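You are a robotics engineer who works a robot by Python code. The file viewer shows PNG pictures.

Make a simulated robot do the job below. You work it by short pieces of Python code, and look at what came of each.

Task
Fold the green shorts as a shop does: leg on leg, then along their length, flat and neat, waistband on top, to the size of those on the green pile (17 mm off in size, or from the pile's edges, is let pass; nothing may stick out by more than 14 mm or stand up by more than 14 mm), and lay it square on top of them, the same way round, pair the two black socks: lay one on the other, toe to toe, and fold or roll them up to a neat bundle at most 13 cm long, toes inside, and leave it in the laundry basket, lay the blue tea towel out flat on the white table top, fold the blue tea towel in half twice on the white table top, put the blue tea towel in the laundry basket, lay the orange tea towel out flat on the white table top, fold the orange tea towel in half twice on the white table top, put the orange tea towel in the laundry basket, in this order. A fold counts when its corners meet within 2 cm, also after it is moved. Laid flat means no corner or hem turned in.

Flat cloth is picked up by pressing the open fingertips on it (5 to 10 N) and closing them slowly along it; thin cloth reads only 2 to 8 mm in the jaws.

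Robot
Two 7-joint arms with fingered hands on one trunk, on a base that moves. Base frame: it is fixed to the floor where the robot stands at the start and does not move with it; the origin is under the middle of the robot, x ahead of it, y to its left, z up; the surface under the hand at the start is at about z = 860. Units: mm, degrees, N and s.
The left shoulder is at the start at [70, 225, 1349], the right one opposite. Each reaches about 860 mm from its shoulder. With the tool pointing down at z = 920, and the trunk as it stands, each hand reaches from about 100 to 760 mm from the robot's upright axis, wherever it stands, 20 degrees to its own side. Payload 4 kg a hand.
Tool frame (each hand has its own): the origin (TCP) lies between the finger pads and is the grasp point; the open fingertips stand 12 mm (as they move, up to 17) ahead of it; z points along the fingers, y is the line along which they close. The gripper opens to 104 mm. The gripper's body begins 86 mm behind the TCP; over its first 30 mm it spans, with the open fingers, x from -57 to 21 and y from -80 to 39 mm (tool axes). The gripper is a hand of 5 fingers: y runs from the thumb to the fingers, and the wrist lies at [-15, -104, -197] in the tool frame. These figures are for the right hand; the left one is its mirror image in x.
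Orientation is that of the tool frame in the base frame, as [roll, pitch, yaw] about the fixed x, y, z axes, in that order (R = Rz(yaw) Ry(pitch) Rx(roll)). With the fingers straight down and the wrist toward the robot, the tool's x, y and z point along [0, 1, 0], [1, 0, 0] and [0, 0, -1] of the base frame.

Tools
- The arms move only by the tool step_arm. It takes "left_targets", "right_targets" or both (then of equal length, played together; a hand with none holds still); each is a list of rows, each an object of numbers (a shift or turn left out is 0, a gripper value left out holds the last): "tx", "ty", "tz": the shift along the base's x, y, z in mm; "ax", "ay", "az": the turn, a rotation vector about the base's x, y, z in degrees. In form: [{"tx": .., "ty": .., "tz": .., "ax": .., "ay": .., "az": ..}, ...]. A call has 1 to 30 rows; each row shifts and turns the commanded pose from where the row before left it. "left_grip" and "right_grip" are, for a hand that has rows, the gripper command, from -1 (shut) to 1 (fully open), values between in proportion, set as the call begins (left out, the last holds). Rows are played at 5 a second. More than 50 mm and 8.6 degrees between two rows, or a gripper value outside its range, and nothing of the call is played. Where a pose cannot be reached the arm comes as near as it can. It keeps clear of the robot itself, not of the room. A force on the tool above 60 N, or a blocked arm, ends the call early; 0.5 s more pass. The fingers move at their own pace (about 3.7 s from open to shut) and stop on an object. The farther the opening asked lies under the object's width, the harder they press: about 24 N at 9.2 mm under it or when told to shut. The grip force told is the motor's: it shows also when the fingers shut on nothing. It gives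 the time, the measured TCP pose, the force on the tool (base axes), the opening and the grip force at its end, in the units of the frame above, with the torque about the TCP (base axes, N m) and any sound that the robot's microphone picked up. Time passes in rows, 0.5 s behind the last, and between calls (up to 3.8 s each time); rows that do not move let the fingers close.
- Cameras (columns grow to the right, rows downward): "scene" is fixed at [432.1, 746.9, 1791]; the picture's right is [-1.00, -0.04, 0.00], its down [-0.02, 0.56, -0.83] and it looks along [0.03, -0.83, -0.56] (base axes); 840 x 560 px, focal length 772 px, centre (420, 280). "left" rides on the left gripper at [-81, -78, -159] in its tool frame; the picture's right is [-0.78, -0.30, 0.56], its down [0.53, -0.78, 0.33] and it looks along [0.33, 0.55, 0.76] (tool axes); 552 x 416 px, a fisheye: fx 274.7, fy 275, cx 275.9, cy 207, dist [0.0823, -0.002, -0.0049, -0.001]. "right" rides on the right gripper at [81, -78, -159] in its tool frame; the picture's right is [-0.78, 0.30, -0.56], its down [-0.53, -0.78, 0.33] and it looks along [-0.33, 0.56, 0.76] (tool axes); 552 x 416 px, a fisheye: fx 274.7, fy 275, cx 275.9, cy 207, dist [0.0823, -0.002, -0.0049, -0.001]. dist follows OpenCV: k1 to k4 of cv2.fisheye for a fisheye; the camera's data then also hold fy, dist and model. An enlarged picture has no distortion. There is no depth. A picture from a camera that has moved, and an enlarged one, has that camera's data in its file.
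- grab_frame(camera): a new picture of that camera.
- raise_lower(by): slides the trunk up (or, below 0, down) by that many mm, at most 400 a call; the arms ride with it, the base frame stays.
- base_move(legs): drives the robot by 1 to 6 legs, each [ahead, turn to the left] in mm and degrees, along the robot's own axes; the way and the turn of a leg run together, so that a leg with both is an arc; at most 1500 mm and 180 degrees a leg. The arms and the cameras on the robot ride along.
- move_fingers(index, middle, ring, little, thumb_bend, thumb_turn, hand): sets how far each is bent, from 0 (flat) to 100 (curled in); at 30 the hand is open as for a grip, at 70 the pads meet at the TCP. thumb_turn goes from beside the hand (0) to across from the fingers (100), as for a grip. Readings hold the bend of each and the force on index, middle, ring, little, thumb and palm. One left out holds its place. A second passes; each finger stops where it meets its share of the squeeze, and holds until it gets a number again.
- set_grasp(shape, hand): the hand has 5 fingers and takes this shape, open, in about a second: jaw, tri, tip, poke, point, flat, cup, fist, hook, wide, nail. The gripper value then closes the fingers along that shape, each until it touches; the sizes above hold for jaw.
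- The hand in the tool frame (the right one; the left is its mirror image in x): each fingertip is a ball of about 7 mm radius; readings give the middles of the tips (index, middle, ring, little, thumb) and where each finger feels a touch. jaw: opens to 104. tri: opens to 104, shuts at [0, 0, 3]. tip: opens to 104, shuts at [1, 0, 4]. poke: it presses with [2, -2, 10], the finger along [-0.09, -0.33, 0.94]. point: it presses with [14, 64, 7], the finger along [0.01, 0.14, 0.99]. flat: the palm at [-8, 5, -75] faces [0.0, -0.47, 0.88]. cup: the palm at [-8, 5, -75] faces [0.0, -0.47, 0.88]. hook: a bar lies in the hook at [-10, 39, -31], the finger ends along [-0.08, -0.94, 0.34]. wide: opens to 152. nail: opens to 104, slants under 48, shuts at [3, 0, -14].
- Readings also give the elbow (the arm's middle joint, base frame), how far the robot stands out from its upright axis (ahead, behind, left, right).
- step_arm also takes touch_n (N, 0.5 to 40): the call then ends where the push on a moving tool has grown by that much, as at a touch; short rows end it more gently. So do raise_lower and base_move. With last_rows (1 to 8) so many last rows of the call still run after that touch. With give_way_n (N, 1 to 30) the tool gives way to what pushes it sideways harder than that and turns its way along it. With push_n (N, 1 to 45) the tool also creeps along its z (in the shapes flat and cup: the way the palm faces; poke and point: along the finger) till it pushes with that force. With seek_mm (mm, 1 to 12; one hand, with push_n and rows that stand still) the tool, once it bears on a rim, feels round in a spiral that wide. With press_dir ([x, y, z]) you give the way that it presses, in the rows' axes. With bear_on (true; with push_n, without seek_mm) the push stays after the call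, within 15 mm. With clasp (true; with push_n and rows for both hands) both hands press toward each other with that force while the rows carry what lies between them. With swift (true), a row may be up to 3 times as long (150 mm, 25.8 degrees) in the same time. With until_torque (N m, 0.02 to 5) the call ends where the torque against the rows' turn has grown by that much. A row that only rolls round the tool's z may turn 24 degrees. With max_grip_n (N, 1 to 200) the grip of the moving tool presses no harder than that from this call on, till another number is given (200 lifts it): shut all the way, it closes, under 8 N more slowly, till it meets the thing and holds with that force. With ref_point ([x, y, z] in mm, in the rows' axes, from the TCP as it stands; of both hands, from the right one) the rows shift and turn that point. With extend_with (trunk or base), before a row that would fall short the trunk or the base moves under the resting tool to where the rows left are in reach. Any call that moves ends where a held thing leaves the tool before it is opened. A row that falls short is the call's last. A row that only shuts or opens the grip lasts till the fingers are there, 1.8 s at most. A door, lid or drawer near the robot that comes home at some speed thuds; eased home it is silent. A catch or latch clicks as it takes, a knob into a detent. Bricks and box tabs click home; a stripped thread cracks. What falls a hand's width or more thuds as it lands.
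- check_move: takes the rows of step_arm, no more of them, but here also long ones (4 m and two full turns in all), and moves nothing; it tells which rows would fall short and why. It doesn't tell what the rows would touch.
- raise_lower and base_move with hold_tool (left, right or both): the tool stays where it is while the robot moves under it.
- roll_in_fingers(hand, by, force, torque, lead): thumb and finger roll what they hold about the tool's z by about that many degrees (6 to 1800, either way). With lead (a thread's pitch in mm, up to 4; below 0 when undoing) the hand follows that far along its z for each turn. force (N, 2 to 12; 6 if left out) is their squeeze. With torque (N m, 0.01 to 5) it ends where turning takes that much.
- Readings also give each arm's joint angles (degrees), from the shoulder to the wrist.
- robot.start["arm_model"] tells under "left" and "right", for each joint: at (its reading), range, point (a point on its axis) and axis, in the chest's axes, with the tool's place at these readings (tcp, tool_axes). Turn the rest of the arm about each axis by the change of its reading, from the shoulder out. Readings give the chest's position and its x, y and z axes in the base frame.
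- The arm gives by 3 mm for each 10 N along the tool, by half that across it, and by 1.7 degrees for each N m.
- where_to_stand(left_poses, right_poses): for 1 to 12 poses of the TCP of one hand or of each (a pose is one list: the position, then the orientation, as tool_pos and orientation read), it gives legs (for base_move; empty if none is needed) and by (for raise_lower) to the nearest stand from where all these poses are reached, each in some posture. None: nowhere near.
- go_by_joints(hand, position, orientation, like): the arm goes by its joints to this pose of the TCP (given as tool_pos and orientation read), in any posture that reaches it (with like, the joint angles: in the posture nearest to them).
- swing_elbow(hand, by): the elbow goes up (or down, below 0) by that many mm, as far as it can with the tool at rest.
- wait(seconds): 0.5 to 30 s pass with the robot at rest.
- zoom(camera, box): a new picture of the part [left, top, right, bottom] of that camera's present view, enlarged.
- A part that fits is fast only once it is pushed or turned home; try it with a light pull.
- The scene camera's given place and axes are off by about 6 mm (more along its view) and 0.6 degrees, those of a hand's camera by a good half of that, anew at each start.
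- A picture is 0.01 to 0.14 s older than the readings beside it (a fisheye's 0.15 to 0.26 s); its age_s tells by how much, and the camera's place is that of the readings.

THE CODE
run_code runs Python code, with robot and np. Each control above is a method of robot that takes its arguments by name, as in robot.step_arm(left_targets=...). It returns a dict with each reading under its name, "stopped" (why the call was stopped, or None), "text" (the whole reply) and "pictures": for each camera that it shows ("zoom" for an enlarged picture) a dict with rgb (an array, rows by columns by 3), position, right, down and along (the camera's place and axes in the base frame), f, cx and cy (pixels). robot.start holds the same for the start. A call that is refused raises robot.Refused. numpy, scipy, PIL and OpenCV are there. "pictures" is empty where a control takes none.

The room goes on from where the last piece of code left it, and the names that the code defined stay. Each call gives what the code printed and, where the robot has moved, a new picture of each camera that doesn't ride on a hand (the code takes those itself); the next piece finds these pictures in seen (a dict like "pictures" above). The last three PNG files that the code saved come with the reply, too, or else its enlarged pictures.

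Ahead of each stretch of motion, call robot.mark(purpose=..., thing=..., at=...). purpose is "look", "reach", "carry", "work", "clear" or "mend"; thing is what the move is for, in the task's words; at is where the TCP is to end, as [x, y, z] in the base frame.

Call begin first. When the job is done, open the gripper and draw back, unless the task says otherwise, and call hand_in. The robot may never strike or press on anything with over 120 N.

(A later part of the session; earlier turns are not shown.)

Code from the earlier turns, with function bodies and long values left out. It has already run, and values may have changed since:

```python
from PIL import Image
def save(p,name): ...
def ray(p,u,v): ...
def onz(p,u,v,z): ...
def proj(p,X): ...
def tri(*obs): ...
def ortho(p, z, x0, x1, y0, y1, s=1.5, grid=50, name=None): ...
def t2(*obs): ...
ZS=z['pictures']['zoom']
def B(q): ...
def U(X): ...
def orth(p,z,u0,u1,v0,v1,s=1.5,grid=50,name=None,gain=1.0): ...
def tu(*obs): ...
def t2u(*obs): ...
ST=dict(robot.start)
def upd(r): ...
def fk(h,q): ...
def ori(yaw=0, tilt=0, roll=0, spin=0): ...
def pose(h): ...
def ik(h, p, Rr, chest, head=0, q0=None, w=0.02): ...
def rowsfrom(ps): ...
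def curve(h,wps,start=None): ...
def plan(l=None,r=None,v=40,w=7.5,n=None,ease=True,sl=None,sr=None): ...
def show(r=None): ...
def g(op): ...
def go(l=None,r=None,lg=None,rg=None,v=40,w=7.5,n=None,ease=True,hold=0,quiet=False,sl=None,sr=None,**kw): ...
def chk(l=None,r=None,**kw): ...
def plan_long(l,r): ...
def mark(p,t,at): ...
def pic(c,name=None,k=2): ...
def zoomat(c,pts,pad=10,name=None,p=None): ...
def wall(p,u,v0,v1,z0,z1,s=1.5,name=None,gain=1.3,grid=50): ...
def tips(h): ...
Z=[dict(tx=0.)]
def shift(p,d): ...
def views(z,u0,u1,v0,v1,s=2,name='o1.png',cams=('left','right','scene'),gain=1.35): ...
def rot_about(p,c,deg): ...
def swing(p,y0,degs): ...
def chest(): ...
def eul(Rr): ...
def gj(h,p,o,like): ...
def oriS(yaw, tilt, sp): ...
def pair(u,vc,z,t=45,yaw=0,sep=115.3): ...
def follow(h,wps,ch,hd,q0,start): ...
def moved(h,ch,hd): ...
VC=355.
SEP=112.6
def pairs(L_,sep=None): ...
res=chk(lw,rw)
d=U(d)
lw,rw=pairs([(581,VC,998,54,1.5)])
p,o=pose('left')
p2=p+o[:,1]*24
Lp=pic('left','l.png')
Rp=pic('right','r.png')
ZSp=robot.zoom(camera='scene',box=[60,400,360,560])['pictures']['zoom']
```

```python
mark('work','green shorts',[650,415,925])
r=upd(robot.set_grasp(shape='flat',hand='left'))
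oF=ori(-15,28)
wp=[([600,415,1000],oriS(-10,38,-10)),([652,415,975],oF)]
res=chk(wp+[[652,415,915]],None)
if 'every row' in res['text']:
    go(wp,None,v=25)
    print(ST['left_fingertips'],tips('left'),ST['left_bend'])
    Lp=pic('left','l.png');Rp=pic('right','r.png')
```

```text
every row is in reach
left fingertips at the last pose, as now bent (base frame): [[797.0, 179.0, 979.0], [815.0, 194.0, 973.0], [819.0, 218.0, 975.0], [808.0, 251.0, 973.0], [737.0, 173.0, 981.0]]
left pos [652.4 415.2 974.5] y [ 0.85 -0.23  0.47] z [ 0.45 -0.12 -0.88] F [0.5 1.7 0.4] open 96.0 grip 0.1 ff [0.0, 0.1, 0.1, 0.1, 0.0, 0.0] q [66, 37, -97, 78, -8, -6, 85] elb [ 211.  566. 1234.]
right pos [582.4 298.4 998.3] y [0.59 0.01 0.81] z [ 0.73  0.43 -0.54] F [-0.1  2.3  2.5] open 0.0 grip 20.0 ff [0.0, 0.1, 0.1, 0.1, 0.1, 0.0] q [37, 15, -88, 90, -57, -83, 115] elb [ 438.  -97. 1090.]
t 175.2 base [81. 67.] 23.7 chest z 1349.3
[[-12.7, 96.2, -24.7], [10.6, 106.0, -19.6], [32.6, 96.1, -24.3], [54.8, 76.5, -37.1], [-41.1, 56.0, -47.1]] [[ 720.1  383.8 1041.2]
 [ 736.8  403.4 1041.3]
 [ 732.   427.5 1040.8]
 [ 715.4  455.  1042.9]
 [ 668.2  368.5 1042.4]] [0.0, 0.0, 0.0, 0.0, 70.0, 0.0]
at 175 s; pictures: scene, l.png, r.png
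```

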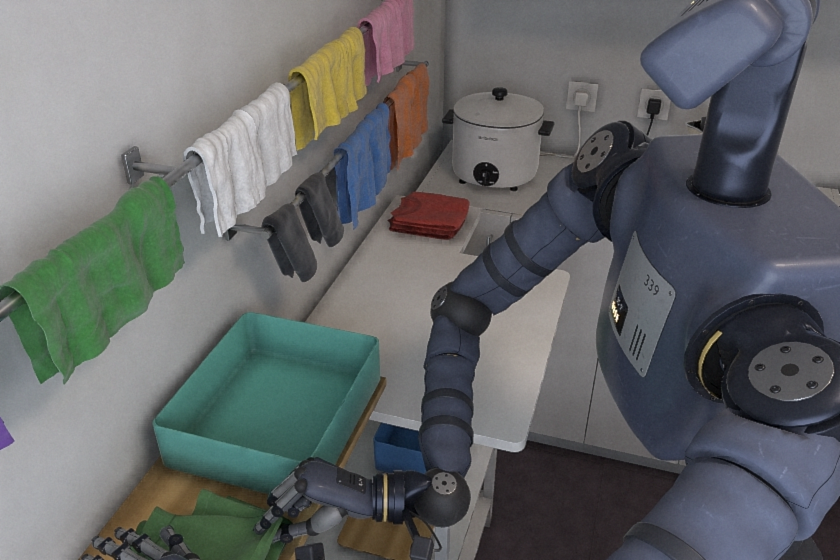

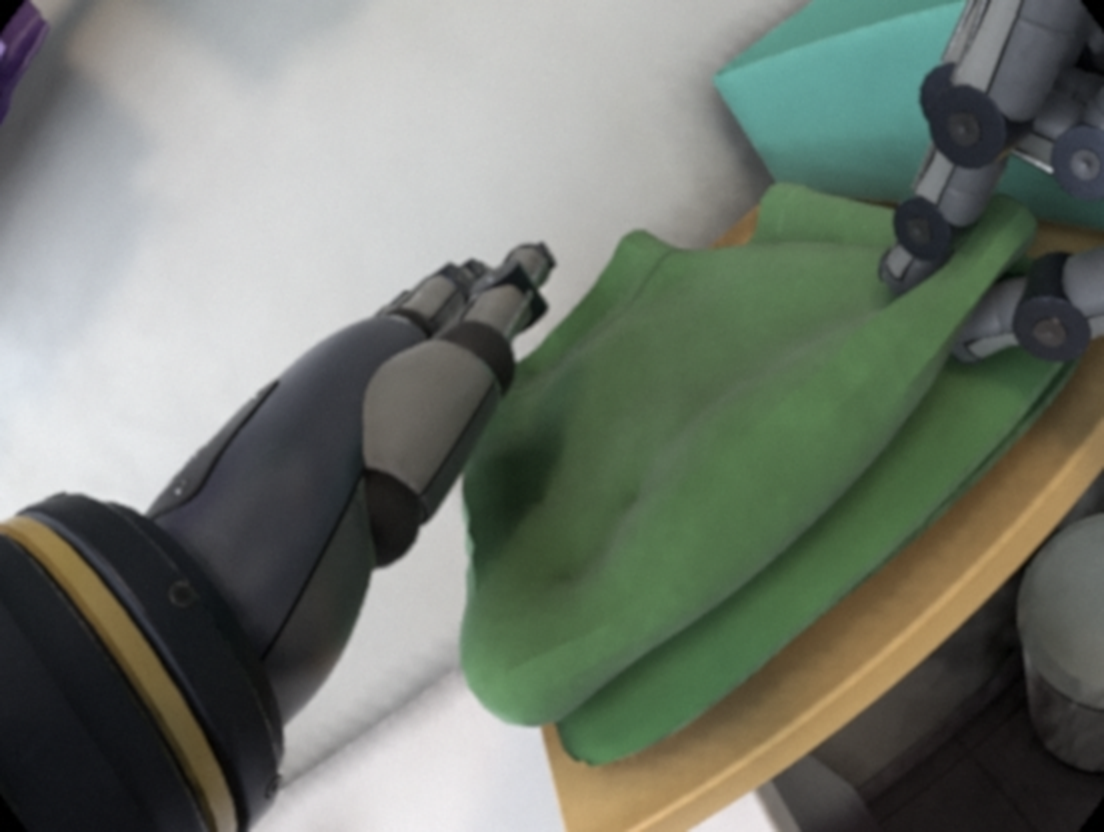

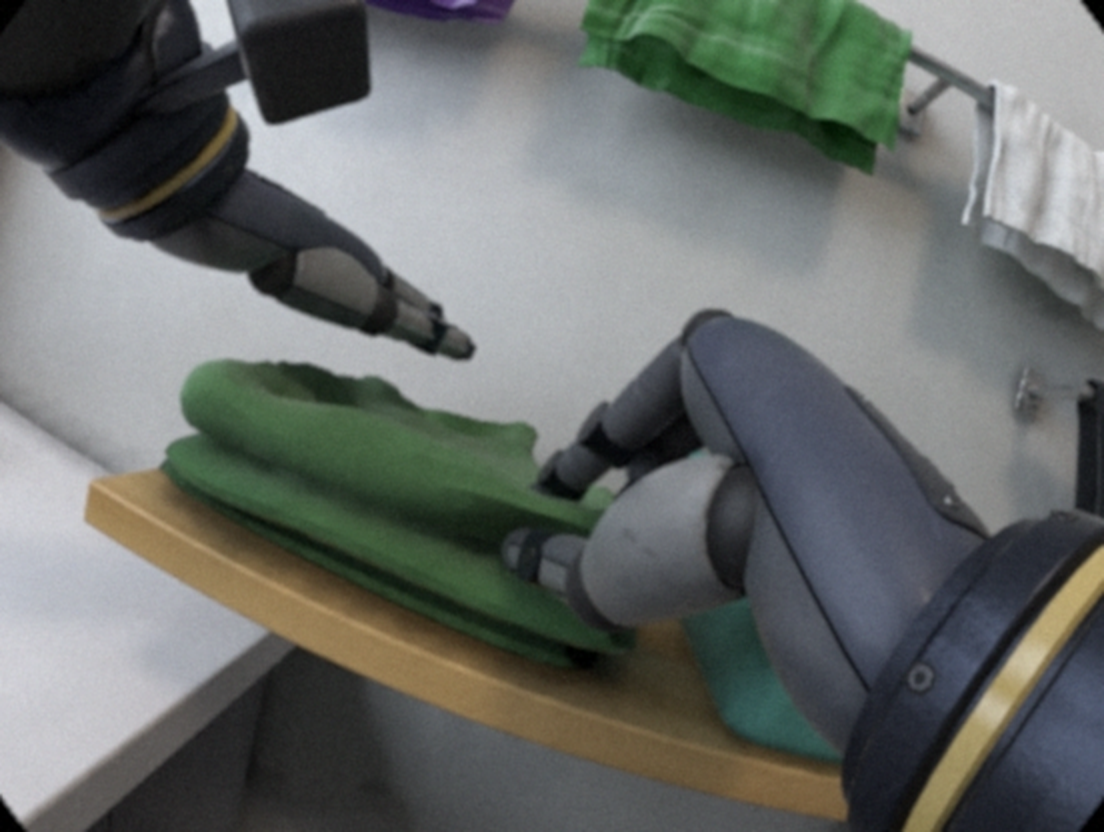

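```python
r=go([[652,415,928]],None,v=12,touch_n=10)
r=upd(robot.step_arm(left_targets=Z*6,push_n=15,bear_on=True)); show(r); print(tips('left'))
pic('right','r0.png')
mark('clear','green shorts',[540,300,1035])
p,o=pose('right')
go(None,[(p+o[:,1]*24,o)],rg=g(50),n=9,ease=False,quiet=True)
p2=p+o[:,1]*24
go(None,[(p2+[-22,0,-1],o),(p2+[-42,0,-4],o),(p2+[-70,-5,15],o)],v=16)
Rp=pic('right','r.png')
ZSp=robot.zoom(camera='scene',box=[60,400,360,560])['pictures']['zoom']; save(ZSp,'zs.png')
```

```text
left pos [651.4 415.6 929.2] y [ 0.85 -0.23  0.47] z [ 0.45 -0.12 -0.88] F [2.2 0.1 3.8] open 96.0 grip 0.2 ff [0.1, 0.0, 0.1, 0.1, 0.1, 0.0] q [56, 34, -88, 70, -13, -2, 82] elb [ 207.  546. 1191.]
right pos [582.3 298.5 998.4] y [0.59 0.01 0.81] z [ 0.73  0.43 -0.54] F [0.  2.5 2.4] open 0.0 grip 19.9 ff [0.1, 0.1, 0.0, 0.0, 0.0, 0.0] q [37, 15, -88, 90, -56, -83, 115] elb [ 438.  -97. 1090.]
t 177.5 base [81. 67.] 23.7 chest z 1349.3
left pos [651.4 414.6 920.3] y [ 0.85 -0.23  0.47] z [ 0.45 -0.13 -0.88] F [ 0.4  1.2 11.4] open 96.0 grip 0.0 ff [0.1, 0.0, 0.1, 0.0, 0.1, 0.0] q [54, 32, -86, 68, -13, -1, 81] elb [ 206.  541. 1182.]
right pos [581.5 298.3 998.8] y [0.59 0.01 0.81] z [ 0.73  0.43 -0.54] F [0.4 2.9 2.4] open 0.0 grip 20.4 ff [0.0, 0.1, 0.0, 0.1, 0.0, 0.0] q [37, 15, -88, 90, -57, -83, 115] elb [ 438.  -97. 1090.]
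t 179.3 base [81. 67.] 23.7 chest z 1349.4
[[718.8 383.3 987.5]
 [735.6 402.9 987.4]
 [732.4 426.8 987.7]
 [714.3 454.6 988.7]
 [668.9 369.3 988.8]]
left pos [651.8 414.9 913.1] y [ 0.85 -0.23  0.47] z [ 0.45 -0.13 -0.88] F [ 0.7  0.8 14.3] open 96.0 grip 0.0 ff [0.0, 0.1, 0.0, 0.1, 0.0, 0.0] q [53, 32, -84, 67, -14, 0, 80] elb [ 206.  536. 1175.]
right pos [ 525.7  293.6 1032.5] y [0.59 0.01 0.81] z [ 0.73  0.43 -0.54] F [-0.5  0.7  1.2] open 50.7 grip 0.1 ff [0.1, 0.0, 0.0, 0.0, 0.1, 0.0] q [35, 14, -90, 101, -58, -91, 107] elb [ 429.  -97. 1083.]
t 184.4 base [81. 67.] 23.7 chest z 1349.1
at 185 s; pictures: scene, r0.png, r.png, zs.png
```

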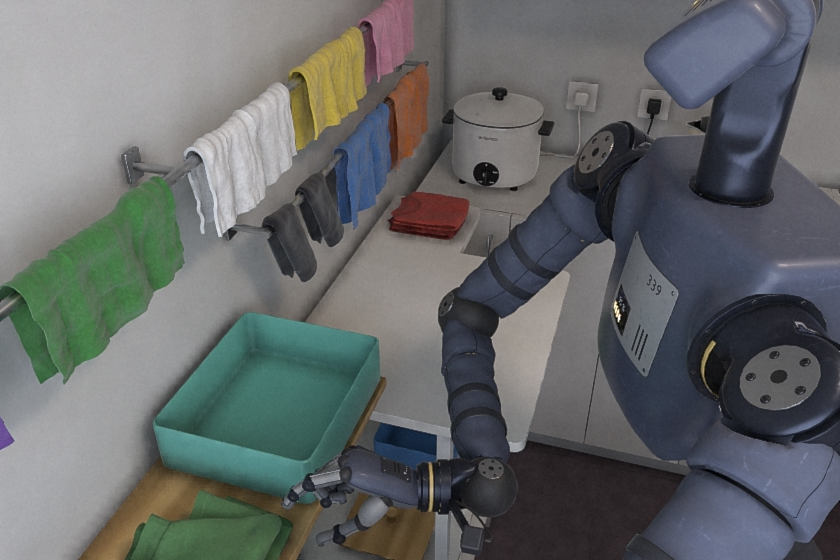

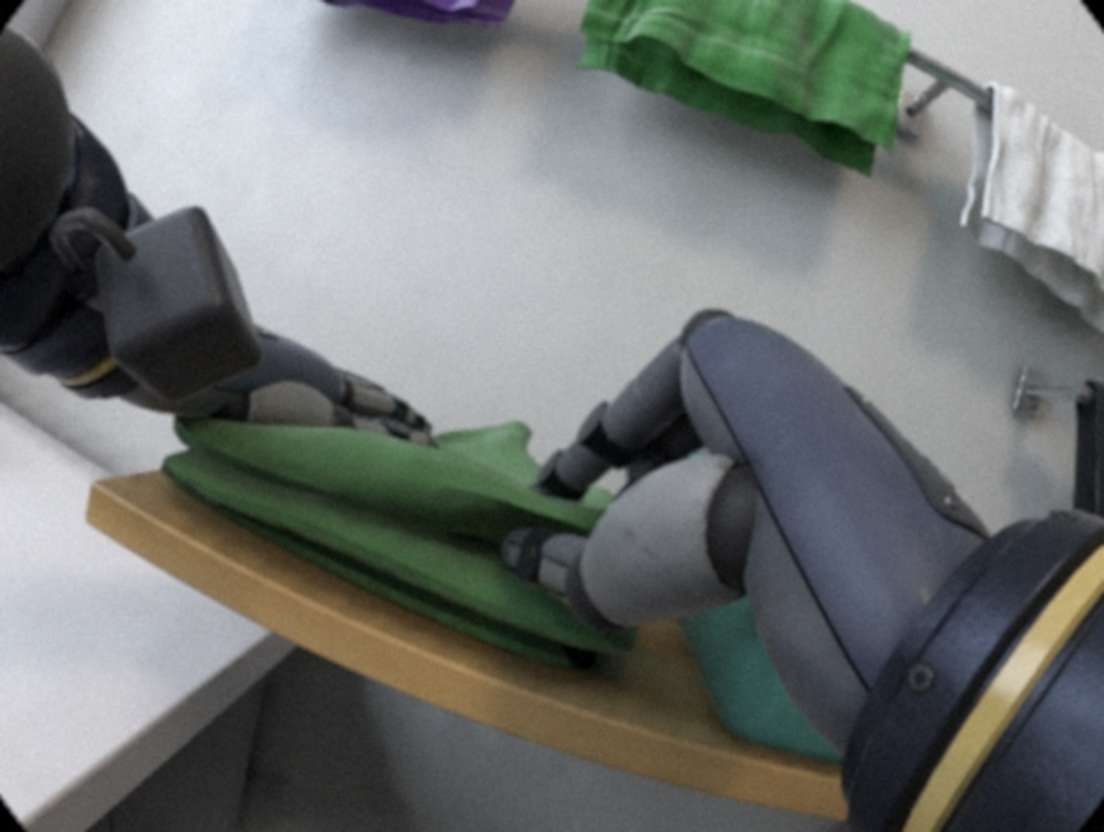

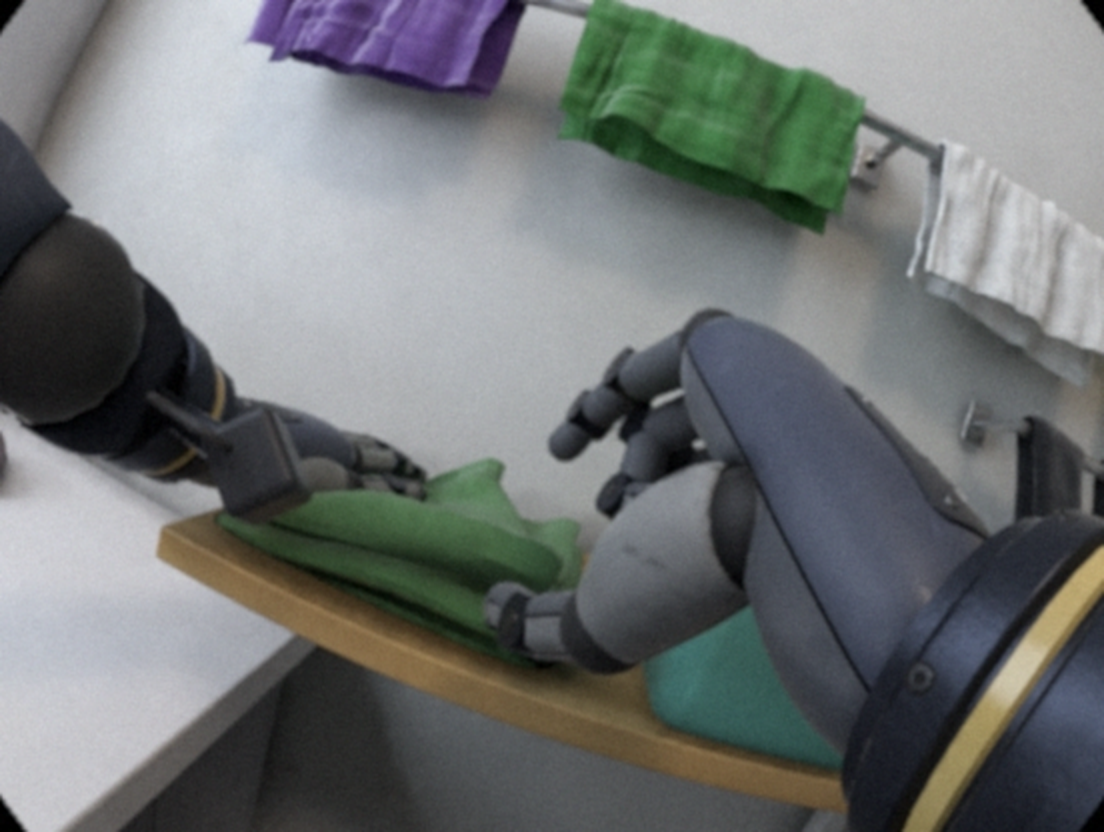

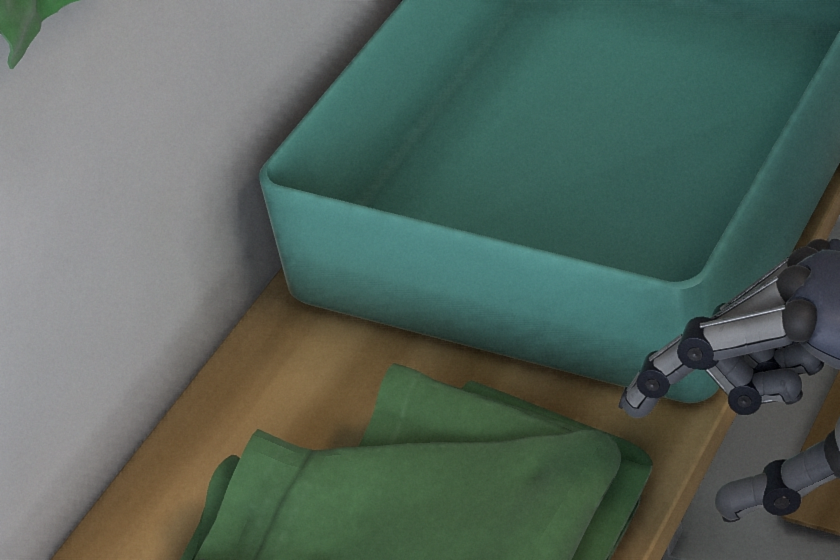

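```python
mark('work','green shorts',[655,342,915])
lw=[([652,415,962],oF),([654,380,975],oF),([655,342,965],oF)]
rw=[([490,260,1035],None),([455,220,1035],None),([440,195,1035],None)]
res=chk(lw+[[655,342,912]],rw+[[440,195,1035]])
if 'every row' in res['text']:
    go(lw,rw,v=28)
    Rq=pic('right','r0.png')
    r=go([[655,342,922]],None,v=14,touch_n=12,quiet=True)
    r=upd(robot.step_arm(left_targets=Z*8,push_n=16)); show(r); print(tips('left'))
    Rp=pic('right','r.png')
    ZSp=robot.zoom(camera='scene',box=[60,400,360,560])['pictures']['zoom']; save(ZSp,'zs.png')
```

```text
every row is in reach
left fingertips at the last pose, as now bent (base frame): [[779.0, 108.0, 972.0], [800.0, 121.0, 972.0], [803.0, 145.0, 979.0], [793.0, 177.0, 973.0], [729.0, 109.0, 973.0]]
right fingertips at the last pose, as now bent (base frame): [[497.0, 67.0, 1059.0], [436.0, 53.0, 1056.0], [429.0, 35.0, 1054.0], [424.0, 24.0, 1054.0], [459.0, 76.0, 1007.0]]
left pos [654.6 342.4 958.2] y [ 0.85 -0.23  0.47] z [ 0.46 -0.12 -0.88] F [1.3 1.7 1. ] open 0.0 grip 0.0 ff [0.0, 0.0, 0.0, 0.1, 0.0, 0.0] q [61, 31, -94, 81, -8, -16, 82] elb [ 229.  541. 1205.]
right pos [ 439.9  195.7 1035.8] y [0.59 0.01 0.81] z [ 0.73  0.43 -0.54] F [-0.4  2.6  1.8] open 50.7 grip 0.1 ff [0.0, 0.1, 0.0, 0.1, 0.0, 0.1] q [21, 25, -94, 118, -74, -98, 102] elb [ 383. -180. 1062.]
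t 187.2 base [81. 67.] 23.7 chest z 1349.3
left pos [654.9 341.  913.2] y [ 0.85 -0.23  0.47] z [ 0.46 -0.12 -0.88] F [ 1.4 -0.5 14.5] open 0.0 grip 0.0 ff [0.0, 0.0, 0.1, 0.0, 0.0, 0.1] q [52, 27, -87, 73, -15, -12, 81] elb [ 222.  517. 1166.]
right pos [ 438.6  194.9 1036.1] y [0.59 0.02 0.81] z [ 0.73  0.43 -0.54] F [-0.4  2.6  1.8] open 50.7 grip 0.1 ff [0.0, 0.1, 0.0, 0.1, 0.1, 0.0] q [21, 25, -95, 118, -74, -98, 102] elb [ 383. -180. 1062.]
t 191.3 base [81. 67.] 23.7 chest z 1349.4
[[723.  311.2 980.4]
 [739.1 329.6 980.4]
 [735.6 353.2 981.2]
 [717.3 381.1 982. ]
 [671.3 294.1 981.4]]
at 191 s; pictures: scene, r0.png, r.png, zs.png
```

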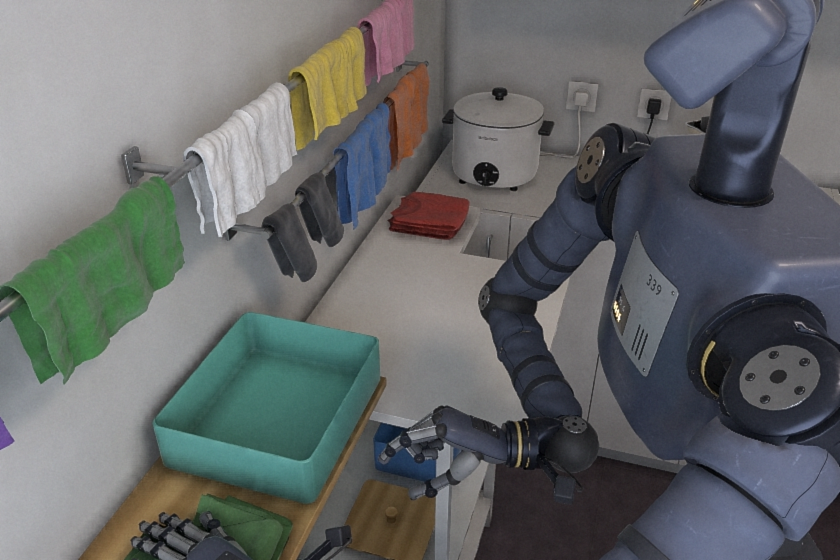

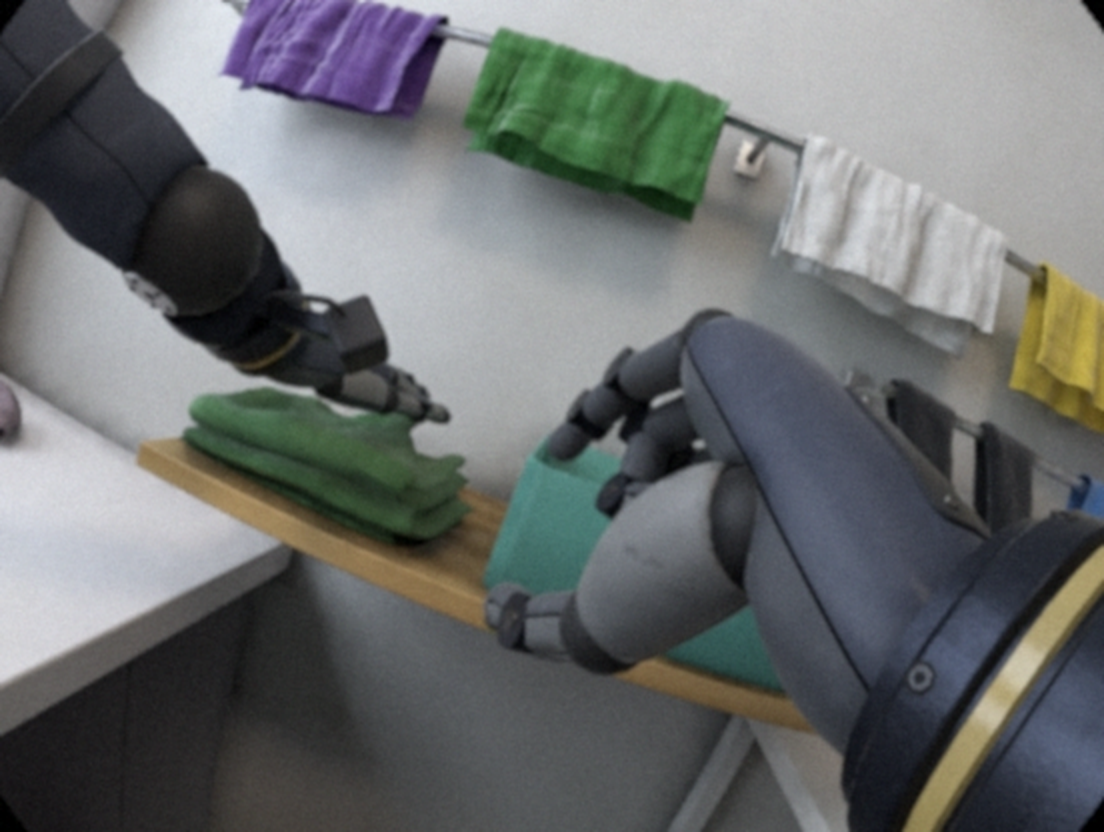

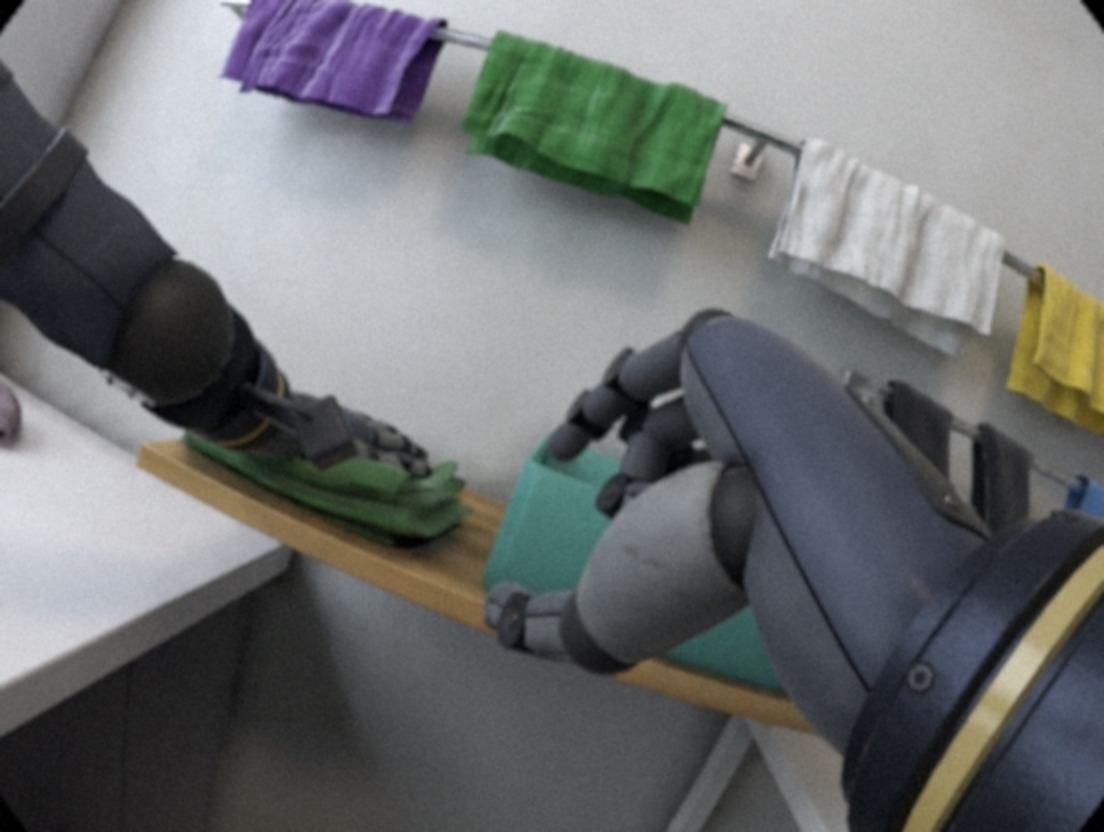

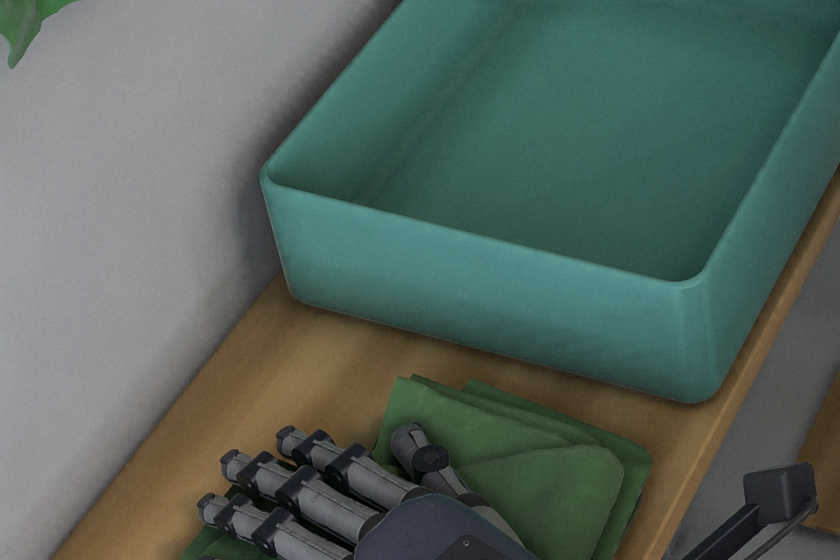

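```python
mark('clear','green shorts',[610,470,1080])
lw=[([655,343,975],oF),([610,470,1080],ori(-10,5))]
res=chk(lw,None)
if 'every row' in res['text']:
    go(lw,None,v=30)
    box=[[540,230,960],[540,460,960],[780,460,1010],[780,230,1010]]
    za=zoomat('left',box,pad=0,name='z1.png'); zb=zoomat('right',box,pad=0,name='z2.png')
    ZSp=robot.zoom(camera='scene',box=[60,400,360,560])['pictures']['zoom']
    a=orth(za,990,530,790,220,470,3,gain=1.1,grid=25); b=orth(shift(ZSp,[-7,-4,0]),990,530,790,220,470,3,gain=1.4,grid=25)
    Image.fromarray(np.hstack([a,b])).save('o1.png')
```

```text
every row is in reach
left fingertips at the last pose, as now bent (base frame): [[793.0, 239.0, 1106.0], [812.0, 255.0, 1101.0], [814.0, 278.0, 1105.0], [802.0, 309.0, 1115.0], [743.0, 231.0, 1124.0]]
left pos [ 610.   471.9 1072.3] y [ 0.98 -0.18  0.09] z [ 0.09 -0.01 -1.  ] F [ 0.2 -1.1  0.8] open 0.0 grip 0.0 ff [0.0, 0.0, 0.1, 0.0, 0.0, 0.0] q [111, 31, -142, 87, 98, -11, 21] elb [ 245.  555. 1440.]
right pos [ 439.5  196.4 1035.6] y [0.59 0.02 0.81] z [ 0.72  0.43 -0.54] F [-1.3  2.4  2. ] open 50.7 grip 0.2 ff [0.0, 0.0, 0.0, 0.0, 0.0, 0.1] q [21, 25, -95, 118, -74, -98, 102] elb [ 383. -180. 1063.]
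t 194.1 base [81. 67.] 23.7 chest z 1350.2
at 194 s; pictures: scene, z1.png, z2.png, o1.png
```

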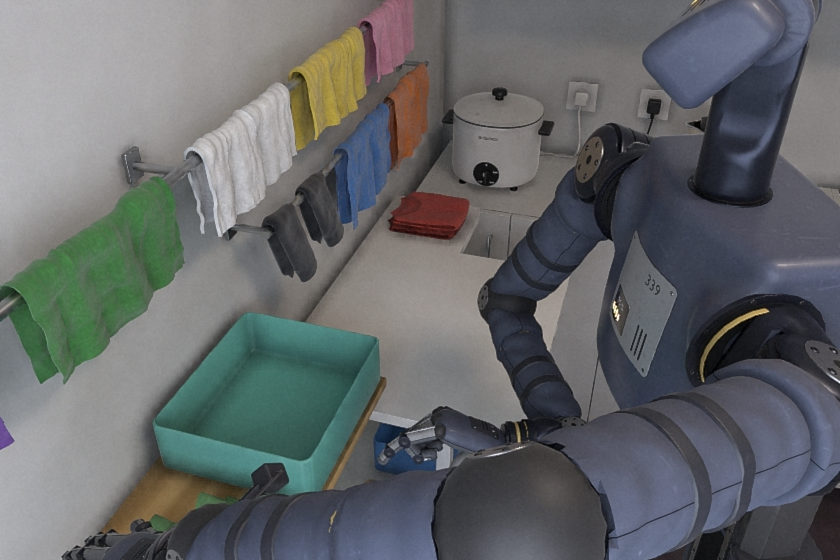

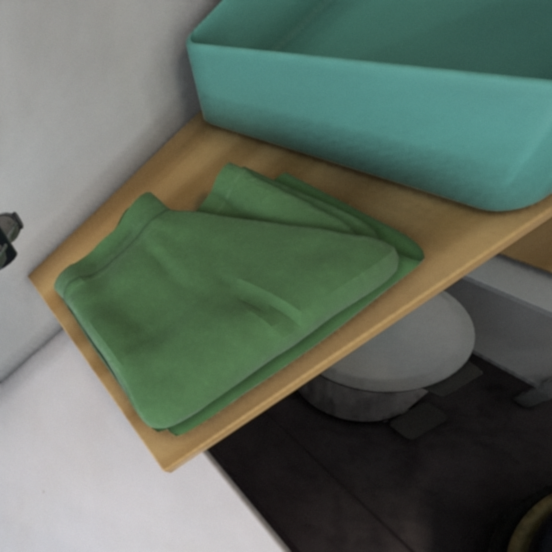

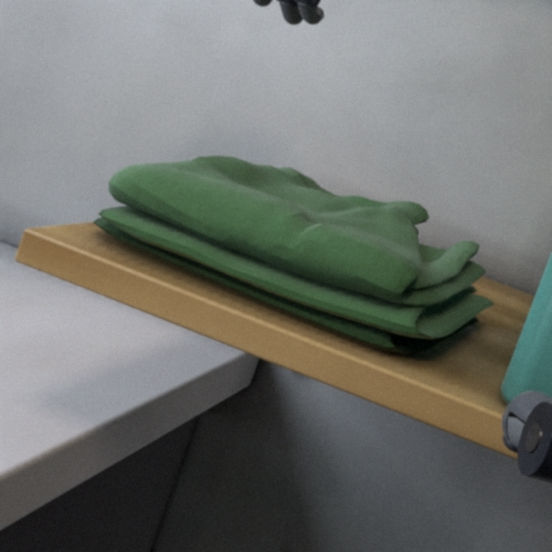

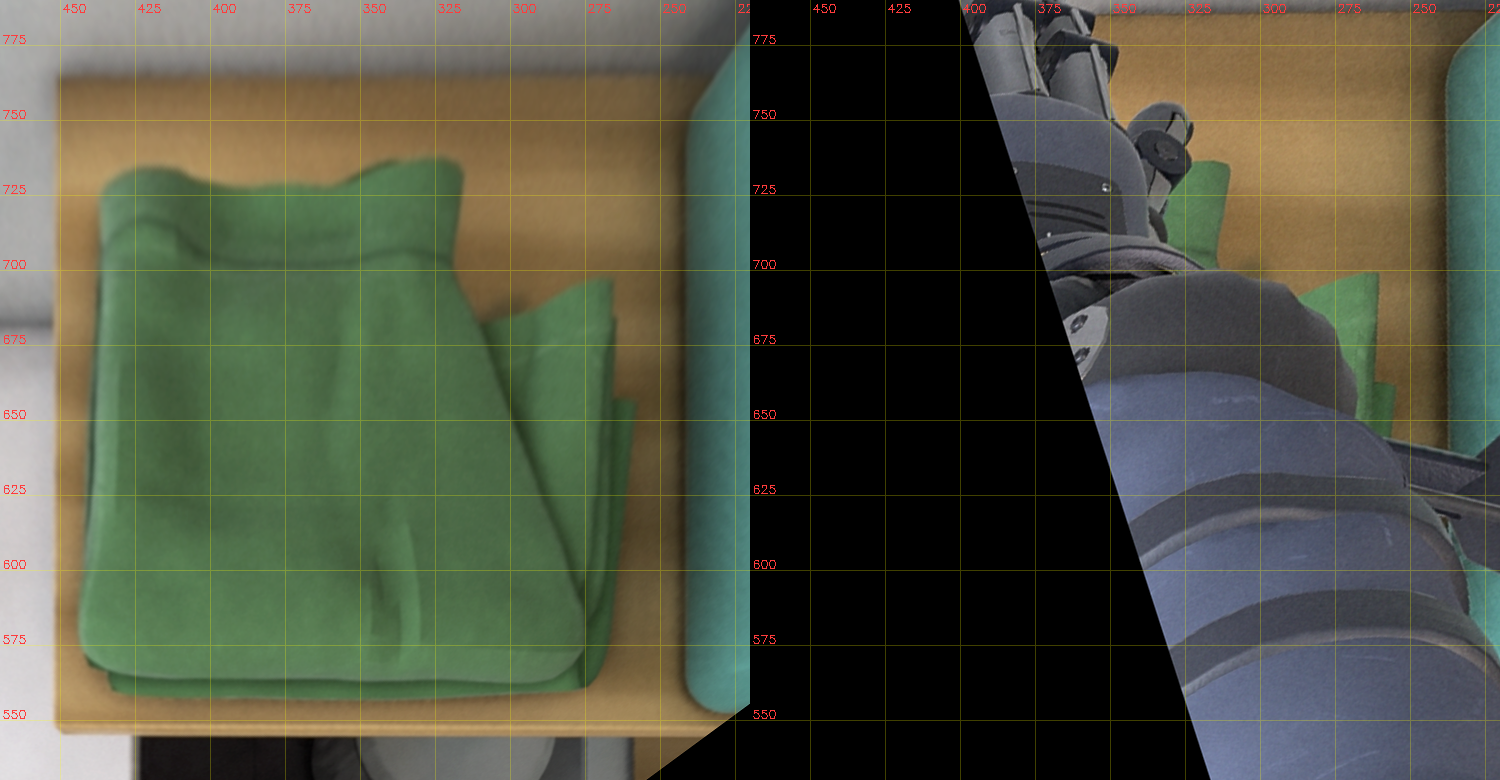

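```python
def hit(p,u,v,ax,val):
    o,d=ray(p,u,v); o=U(o);d=U(d); return (o+d*(val-o[ax])/d[ax]).round()
print('cam',U(zb['position']).round())
for u,v in[(112,180),(130,167),(170,162),(213,156),(255,165),(290,168)]: print((u,v),hit(zb,u,v,1,428),hit(zb,u,v,1,415))
for u,v in[(320,184),(345,195),(380,201),(410,201),(430,215)]: print((u,v),hit(zb,u,v,0,728))
print('fold loop',[hit(zb,u,v,0,564) for u,v in[(110,190),(200,215),(300,255),(395,285)]])
print('fold top',[hit(zb,u,v,0,578) for u,v in[(200,178),(290,212),(395,255)]])
print('fold bottom',[hit(zb,u,v,0,570) for u,v in[(125,206),(200,235),(300,277),(400,300)]])
print('pile top fold',[hit(zb,u,v,0,559) for u,v in[(100,213),(200,247),(300,287),(415,322)]])
print('hem corner',tu((za,231,163),(zb,476,244)),'waist corner',tu((za,150,192),(zb,425,207)),'crease',tu((za,283,322),(zb,293,213)))
```

```text
cam [ 249.  201. 1077.]
(112, 180) [551. 428. 987.] [533. 415. 992.]
(130, 167) [559. 428. 994.] [542. 415. 999.]
(170, 162) [587. 428. 997.] [ 568.  415. 1002.]
(213, 156) [ 622.  428. 1002.] [ 601.  415. 1006.]
(255, 165) [670. 428. 996.] [ 646.  415. 1001.]
(290, 168) [718. 428. 994.] [691. 415. 999.]
(320, 184) [728. 407. 990.]
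(345, 195) [728. 386. 989.]
(380, 201) [728. 359. 994.]
(410, 201) [ 728.  337. 1002.]
(430, 215) [728. 319. 998.]
fold loop [array([564., 437., 978.]), array([564., 389., 983.]), array([564., 333., 982.]), array([564., 283., 986.])]
fold top [array([578., 404., 997.]), array([578., 352., 997.]), array([578., 292., 996.])]
fold bottom [array([570., 431., 971.]), array([570., 389., 971.]), array([570., 332., 970.]), array([570., 279., 978.])]
pile top fold [array([559., 435., 967.]), array([559., 380., 969.]), array([559., 326., 969.]), array([559., 266., 973.])]
hem corner (array([687.6, 271.2, 997.5]), [0.7, 0.7]) waist corner (array([ 717.6,  321.6, 1003.9]), [0.5, 0.5]) crease (array([ 572. ,  345.5, 1000.1]), [2.2, 2.2])
at 194 s; pictures: none, as the robot has not moved
```

```python
oF=ori(-10,28)
mark('work','green shorts',[612,398,912])
lw=[([612,410,1000],ori(-10,22)),([612,400,958],oF)]
rw=[([420,150,1035],None),([405,115,1035],None)]
res=chk(lw+[[612,400,910],[612,400,960],[612,308,960],[612,308,910]],rw+[[405,115,1035]]*4)
def press(h,n,rows=10):
    r=upd(robot.step_arm(**{h+'_targets':Z*rows},push_n=n)); print('press',pose(h)[0].round(1),U(ST[h+'_ft_force']).round(1),r['stopped'])
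if 'every row' in res['text']:
    go(lw,rw,v=30,quiet=True)
    go([[612,400,916]],None,v=14,quiet=True); press('left',24)
    mark('work','green shorts',[612,308,912])
    go([[612,400,958],[612,354,968],[612,308,958]],None,v=25,quiet=True)
    zb0=zoomat('right',box,pad=0,name='z1.png')
    go([[612,308,916]],None,v=14,quiet=True); press('left',24)
    go([[612,310,965],([640,345,1000],oF)],None,v=25)
    zb=zoomat('right',box,pad=0,name='z2.png')
    ZSp=robot.zoom(camera='scene',box=[60,400,360,560])['pictures']['zoom']; save(ZSp,'zs.png')
```

```text
every row is in reach
left fingertips at the last pose, as now bent (base frame): [[733.0, 90.0, 977.0], [753.0, 106.0, 976.0], [754.0, 129.0, 977.0], [741.0, 160.0, 978.0], [680.0, 84.0, 978.0]]
right fingertips at the last pose, as now bent (base frame): [[442.0, -2.0, 1059.0], [381.0, -16.0, 1055.0], [374.0, -34.0, 1053.0], [369.0, -45.0, 1053.0], [404.0, 7.0, 1006.0]]
press [613.5 398.2 909.9] [ 0.8  3.1 22.1] None
press [613.5 306.7 909.3] [ 0.2  1.6 22.5] None
left pos [638.8 346.8 985.8] y [ 0.88 -0.15  0.45] z [ 0.44 -0.08 -0.89] F [-0.1  0.2 -0.2] open 0.0 grip 0.0 ff [0.0, 0.0, 0.0, 0.0, 0.0, 0.1] q [57, 34, -85, 90, 5, -27, 66] elb [ 206.  550. 1197.]
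right pos [ 405.5  114.1 1035.3] y [0.59 0.01 0.81] z [ 0.73  0.43 -0.54] F [-0.7  0.5  2.1] open 50.7 grip 0.0 ff [0.1, 0.0, 0.2, 0.0, 0.1, 0.1] q [12, 36, -97, 127, -86, -99, 104] elb [ 355. -256. 1077.]
t 207.2 base [81. 67.] 23.7 chest z 1349.0
at 207 s; pictures: scene, z1.png, z2.png, zs.png
```

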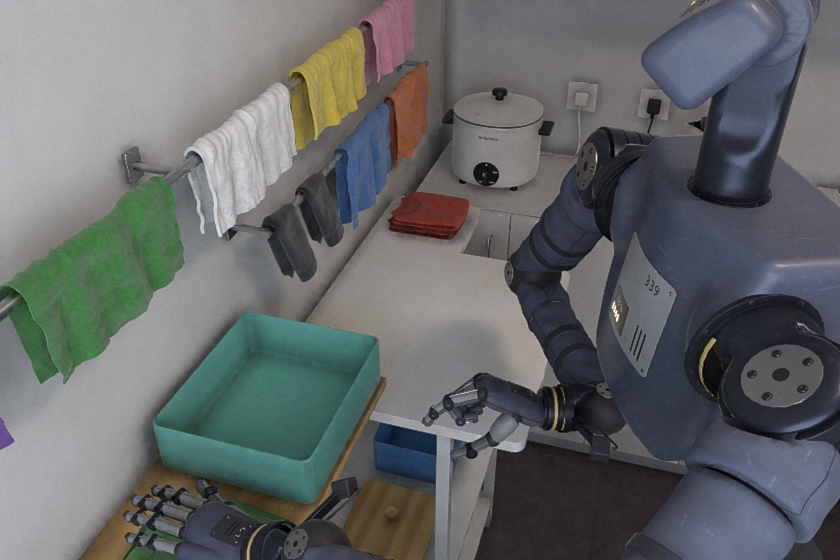

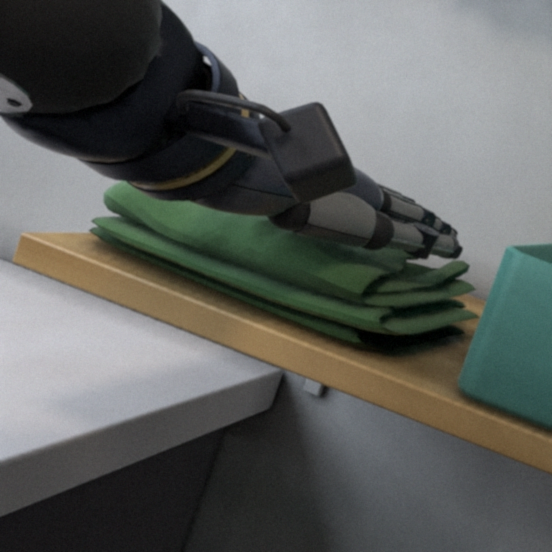

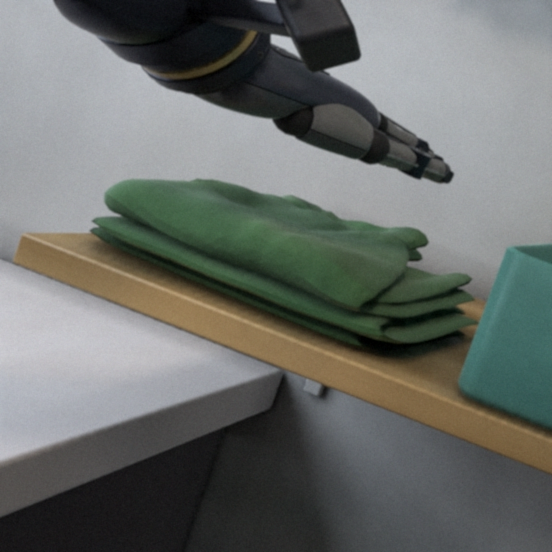

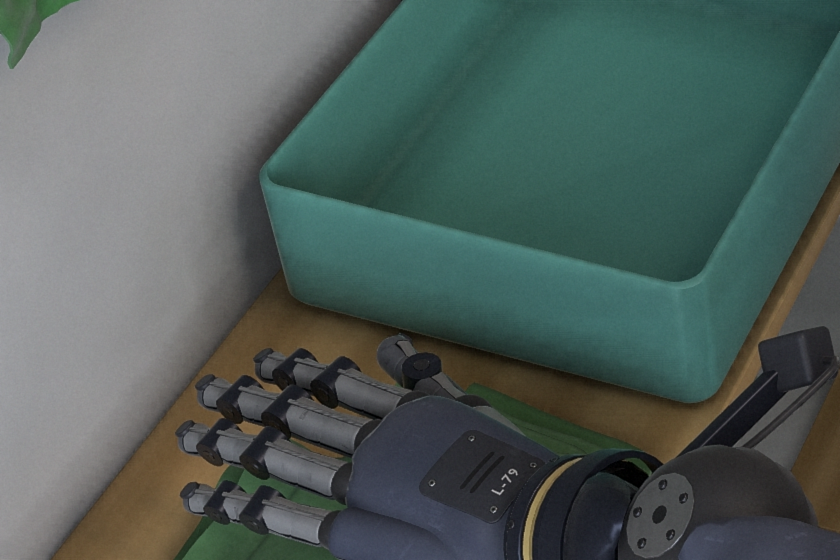

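```python
print('cam',U(zb['position']).round())
print('shelf corner',hit(zb,22,235,0,546))
for u,v in[(106,192),(122,181),(160,181),(200,180),(245,188),(292,196)]: print((u,v),hit(zb,u,v,1,432),hit(zb,u,v,1,420))
for u,v in[(325,212),(350,221),(385,227),(412,228),(428,240)]: print((u,v),hit(zb,u,v,0,722))
print('fold top',[hit(zb,u,v,0,580) for u,v in[(200,195),(290,235),(375,275)]])
print('fold bottom',[hit(zb,u,v,0,570) for u,v in[(120,214),(200,250),(290,285),(355,310)]])
print('pile top fold',[hit(zb,u,v,0,559) for u,v in[(93,221),(200,264),(290,298),(385,328)]])
print('hem',hit(zb,465,274,0,688))
zc=zoomat('left',[[560,250,980],[560,440,980],[740,440,1000],[740,250,1000]],pad=10,name='z1.png')
zd=zoomat('right',[[560,440,970],[560,330,970],[740,440,1010],[740,310,1010]],pad=2,name='z2.png')
```

```text
cam [ 215.  118. 1077.]
shelf corner [546. 455. 950.]
(106, 192) [561. 432. 984.] [547. 420. 988.]
(122, 181) [568. 432. 991.] [555. 420. 995.]
(160, 181) [593. 432. 994.] [579. 420. 997.]
(200, 180) [623. 432. 997.] [ 608.  420. 1000.]
(245, 188) [666. 432. 995.] [649. 420. 998.]
(292, 196) [721. 432. 992.] [702. 420. 995.]
(325, 212) [722. 403. 990.]
(350, 221) [722. 381. 990.]
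(385, 227) [722. 353. 996.]
(412, 228) [ 722.  332. 1003.]
(428, 240) [722. 317. 998.]
fold top [array([580., 396., 997.]), array([580., 338., 994.]), array([580., 283., 991.])]
fold bottom [array([570., 429., 973.]), array([570., 378., 970.]), array([570., 323., 970.]), array([570., 283., 970.])]
pile top fold [array([559., 432., 967.]), array([559., 367., 966.]), array([559., 314., 967.]), array([559., 259., 970.])]
hem [688. 269. 990.]
at 207 s; pictures: z1.png, z2.png
```

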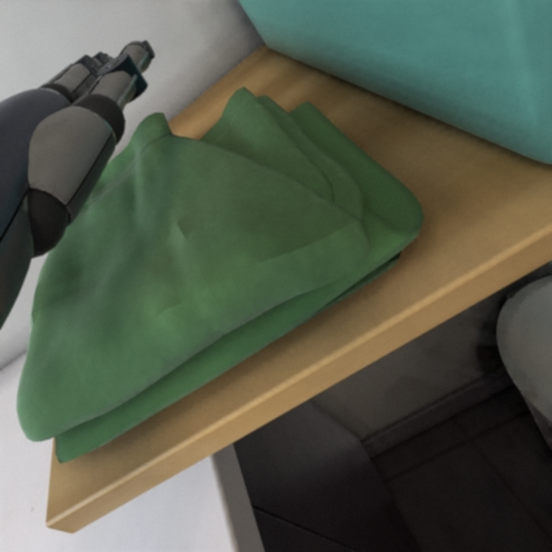

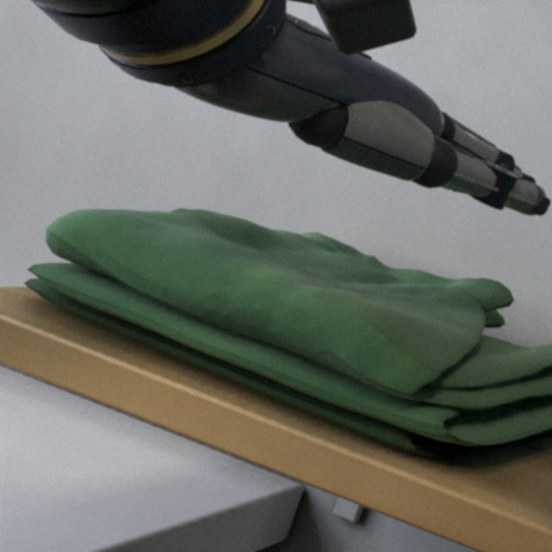

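```python
oP=ori(-10,20)
tipo=oP@np.array([10.6,106,-19.6])
def at_tip(u,v,z): return np.array([u,v,z])-tipo
mark('work','green shorts',at_tip(726,328,980))
wp=[(at_tip(726,328,1018),oP),(at_tip(726,328,985),oP)]
res=chk(wp,None)
if 'every row' in res['text']:
    go(wp,None,v=14,quiet=True); press('left',12); print(tips('left'))
    zc=zoomat('left',[[640,270,980],[640,400,980],[740,400,1000],[740,270,1000]],pad=10,name='z0.png')
    mark('clear','green shorts',[590,440,1075])
    go([(at_tip(724,329,1030),oP),([590,440,1075],ori(-5,8))],None,v=30)
    za=zoomat('left',box,pad=0); zb=zoomat('right',box,pad=0,name='z2.png')
    orth(za,990,530,790,220,470,3,gain=1.1,grid=25,name='o1.png')
```

```text
every row is in reach
left fingertips at the last pose, as now bent (base frame): [[767.0, 106.0, 986.0], [787.0, 122.0, 985.0], [787.0, 146.0, 987.0], [775.0, 177.0, 992.0], [715.0, 100.0, 995.0]]
press [631.4 333.4 917.7] [2.5 0.3 9.4] None
[[707.9 308.2 976. ]
 [723.3 328.7 975.5]
 [717.8 351.6 976.3]
 [697.2 377.9 980.4]
 [659.1 286.6 981.4]]
left pos [ 587.9  441.  1068.4] y [ 0.99 -0.09  0.12] z [ 0.12 -0.02 -0.99] F [ 0.6 -0.3  0.3] open 0.0 grip 0.1 ff [0.1, 0.1, 0.1, 0.0, 0.0, 0.0] q [84, 46, -100, 97, 57, -39, 40] elb [ 190.  599. 1324.]
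right pos [ 405.3  114.3 1034.9] y [0.59 0.02 0.81] z [ 0.73  0.43 -0.54] F [-0.8  0.9  2. ] open 50.7 grip 0.1 ff [0.1, 0.0, 0.1, 0.0, 0.0, 0.1] q [12, 36, -97, 126, -86, -99, 105] elb [ 354. -257. 1080.]
t 213.6 base [81. 67.] 23.7 chest z 1352.0
at 214 s; pictures: scene, z0.png, z2.png, o1.png
```

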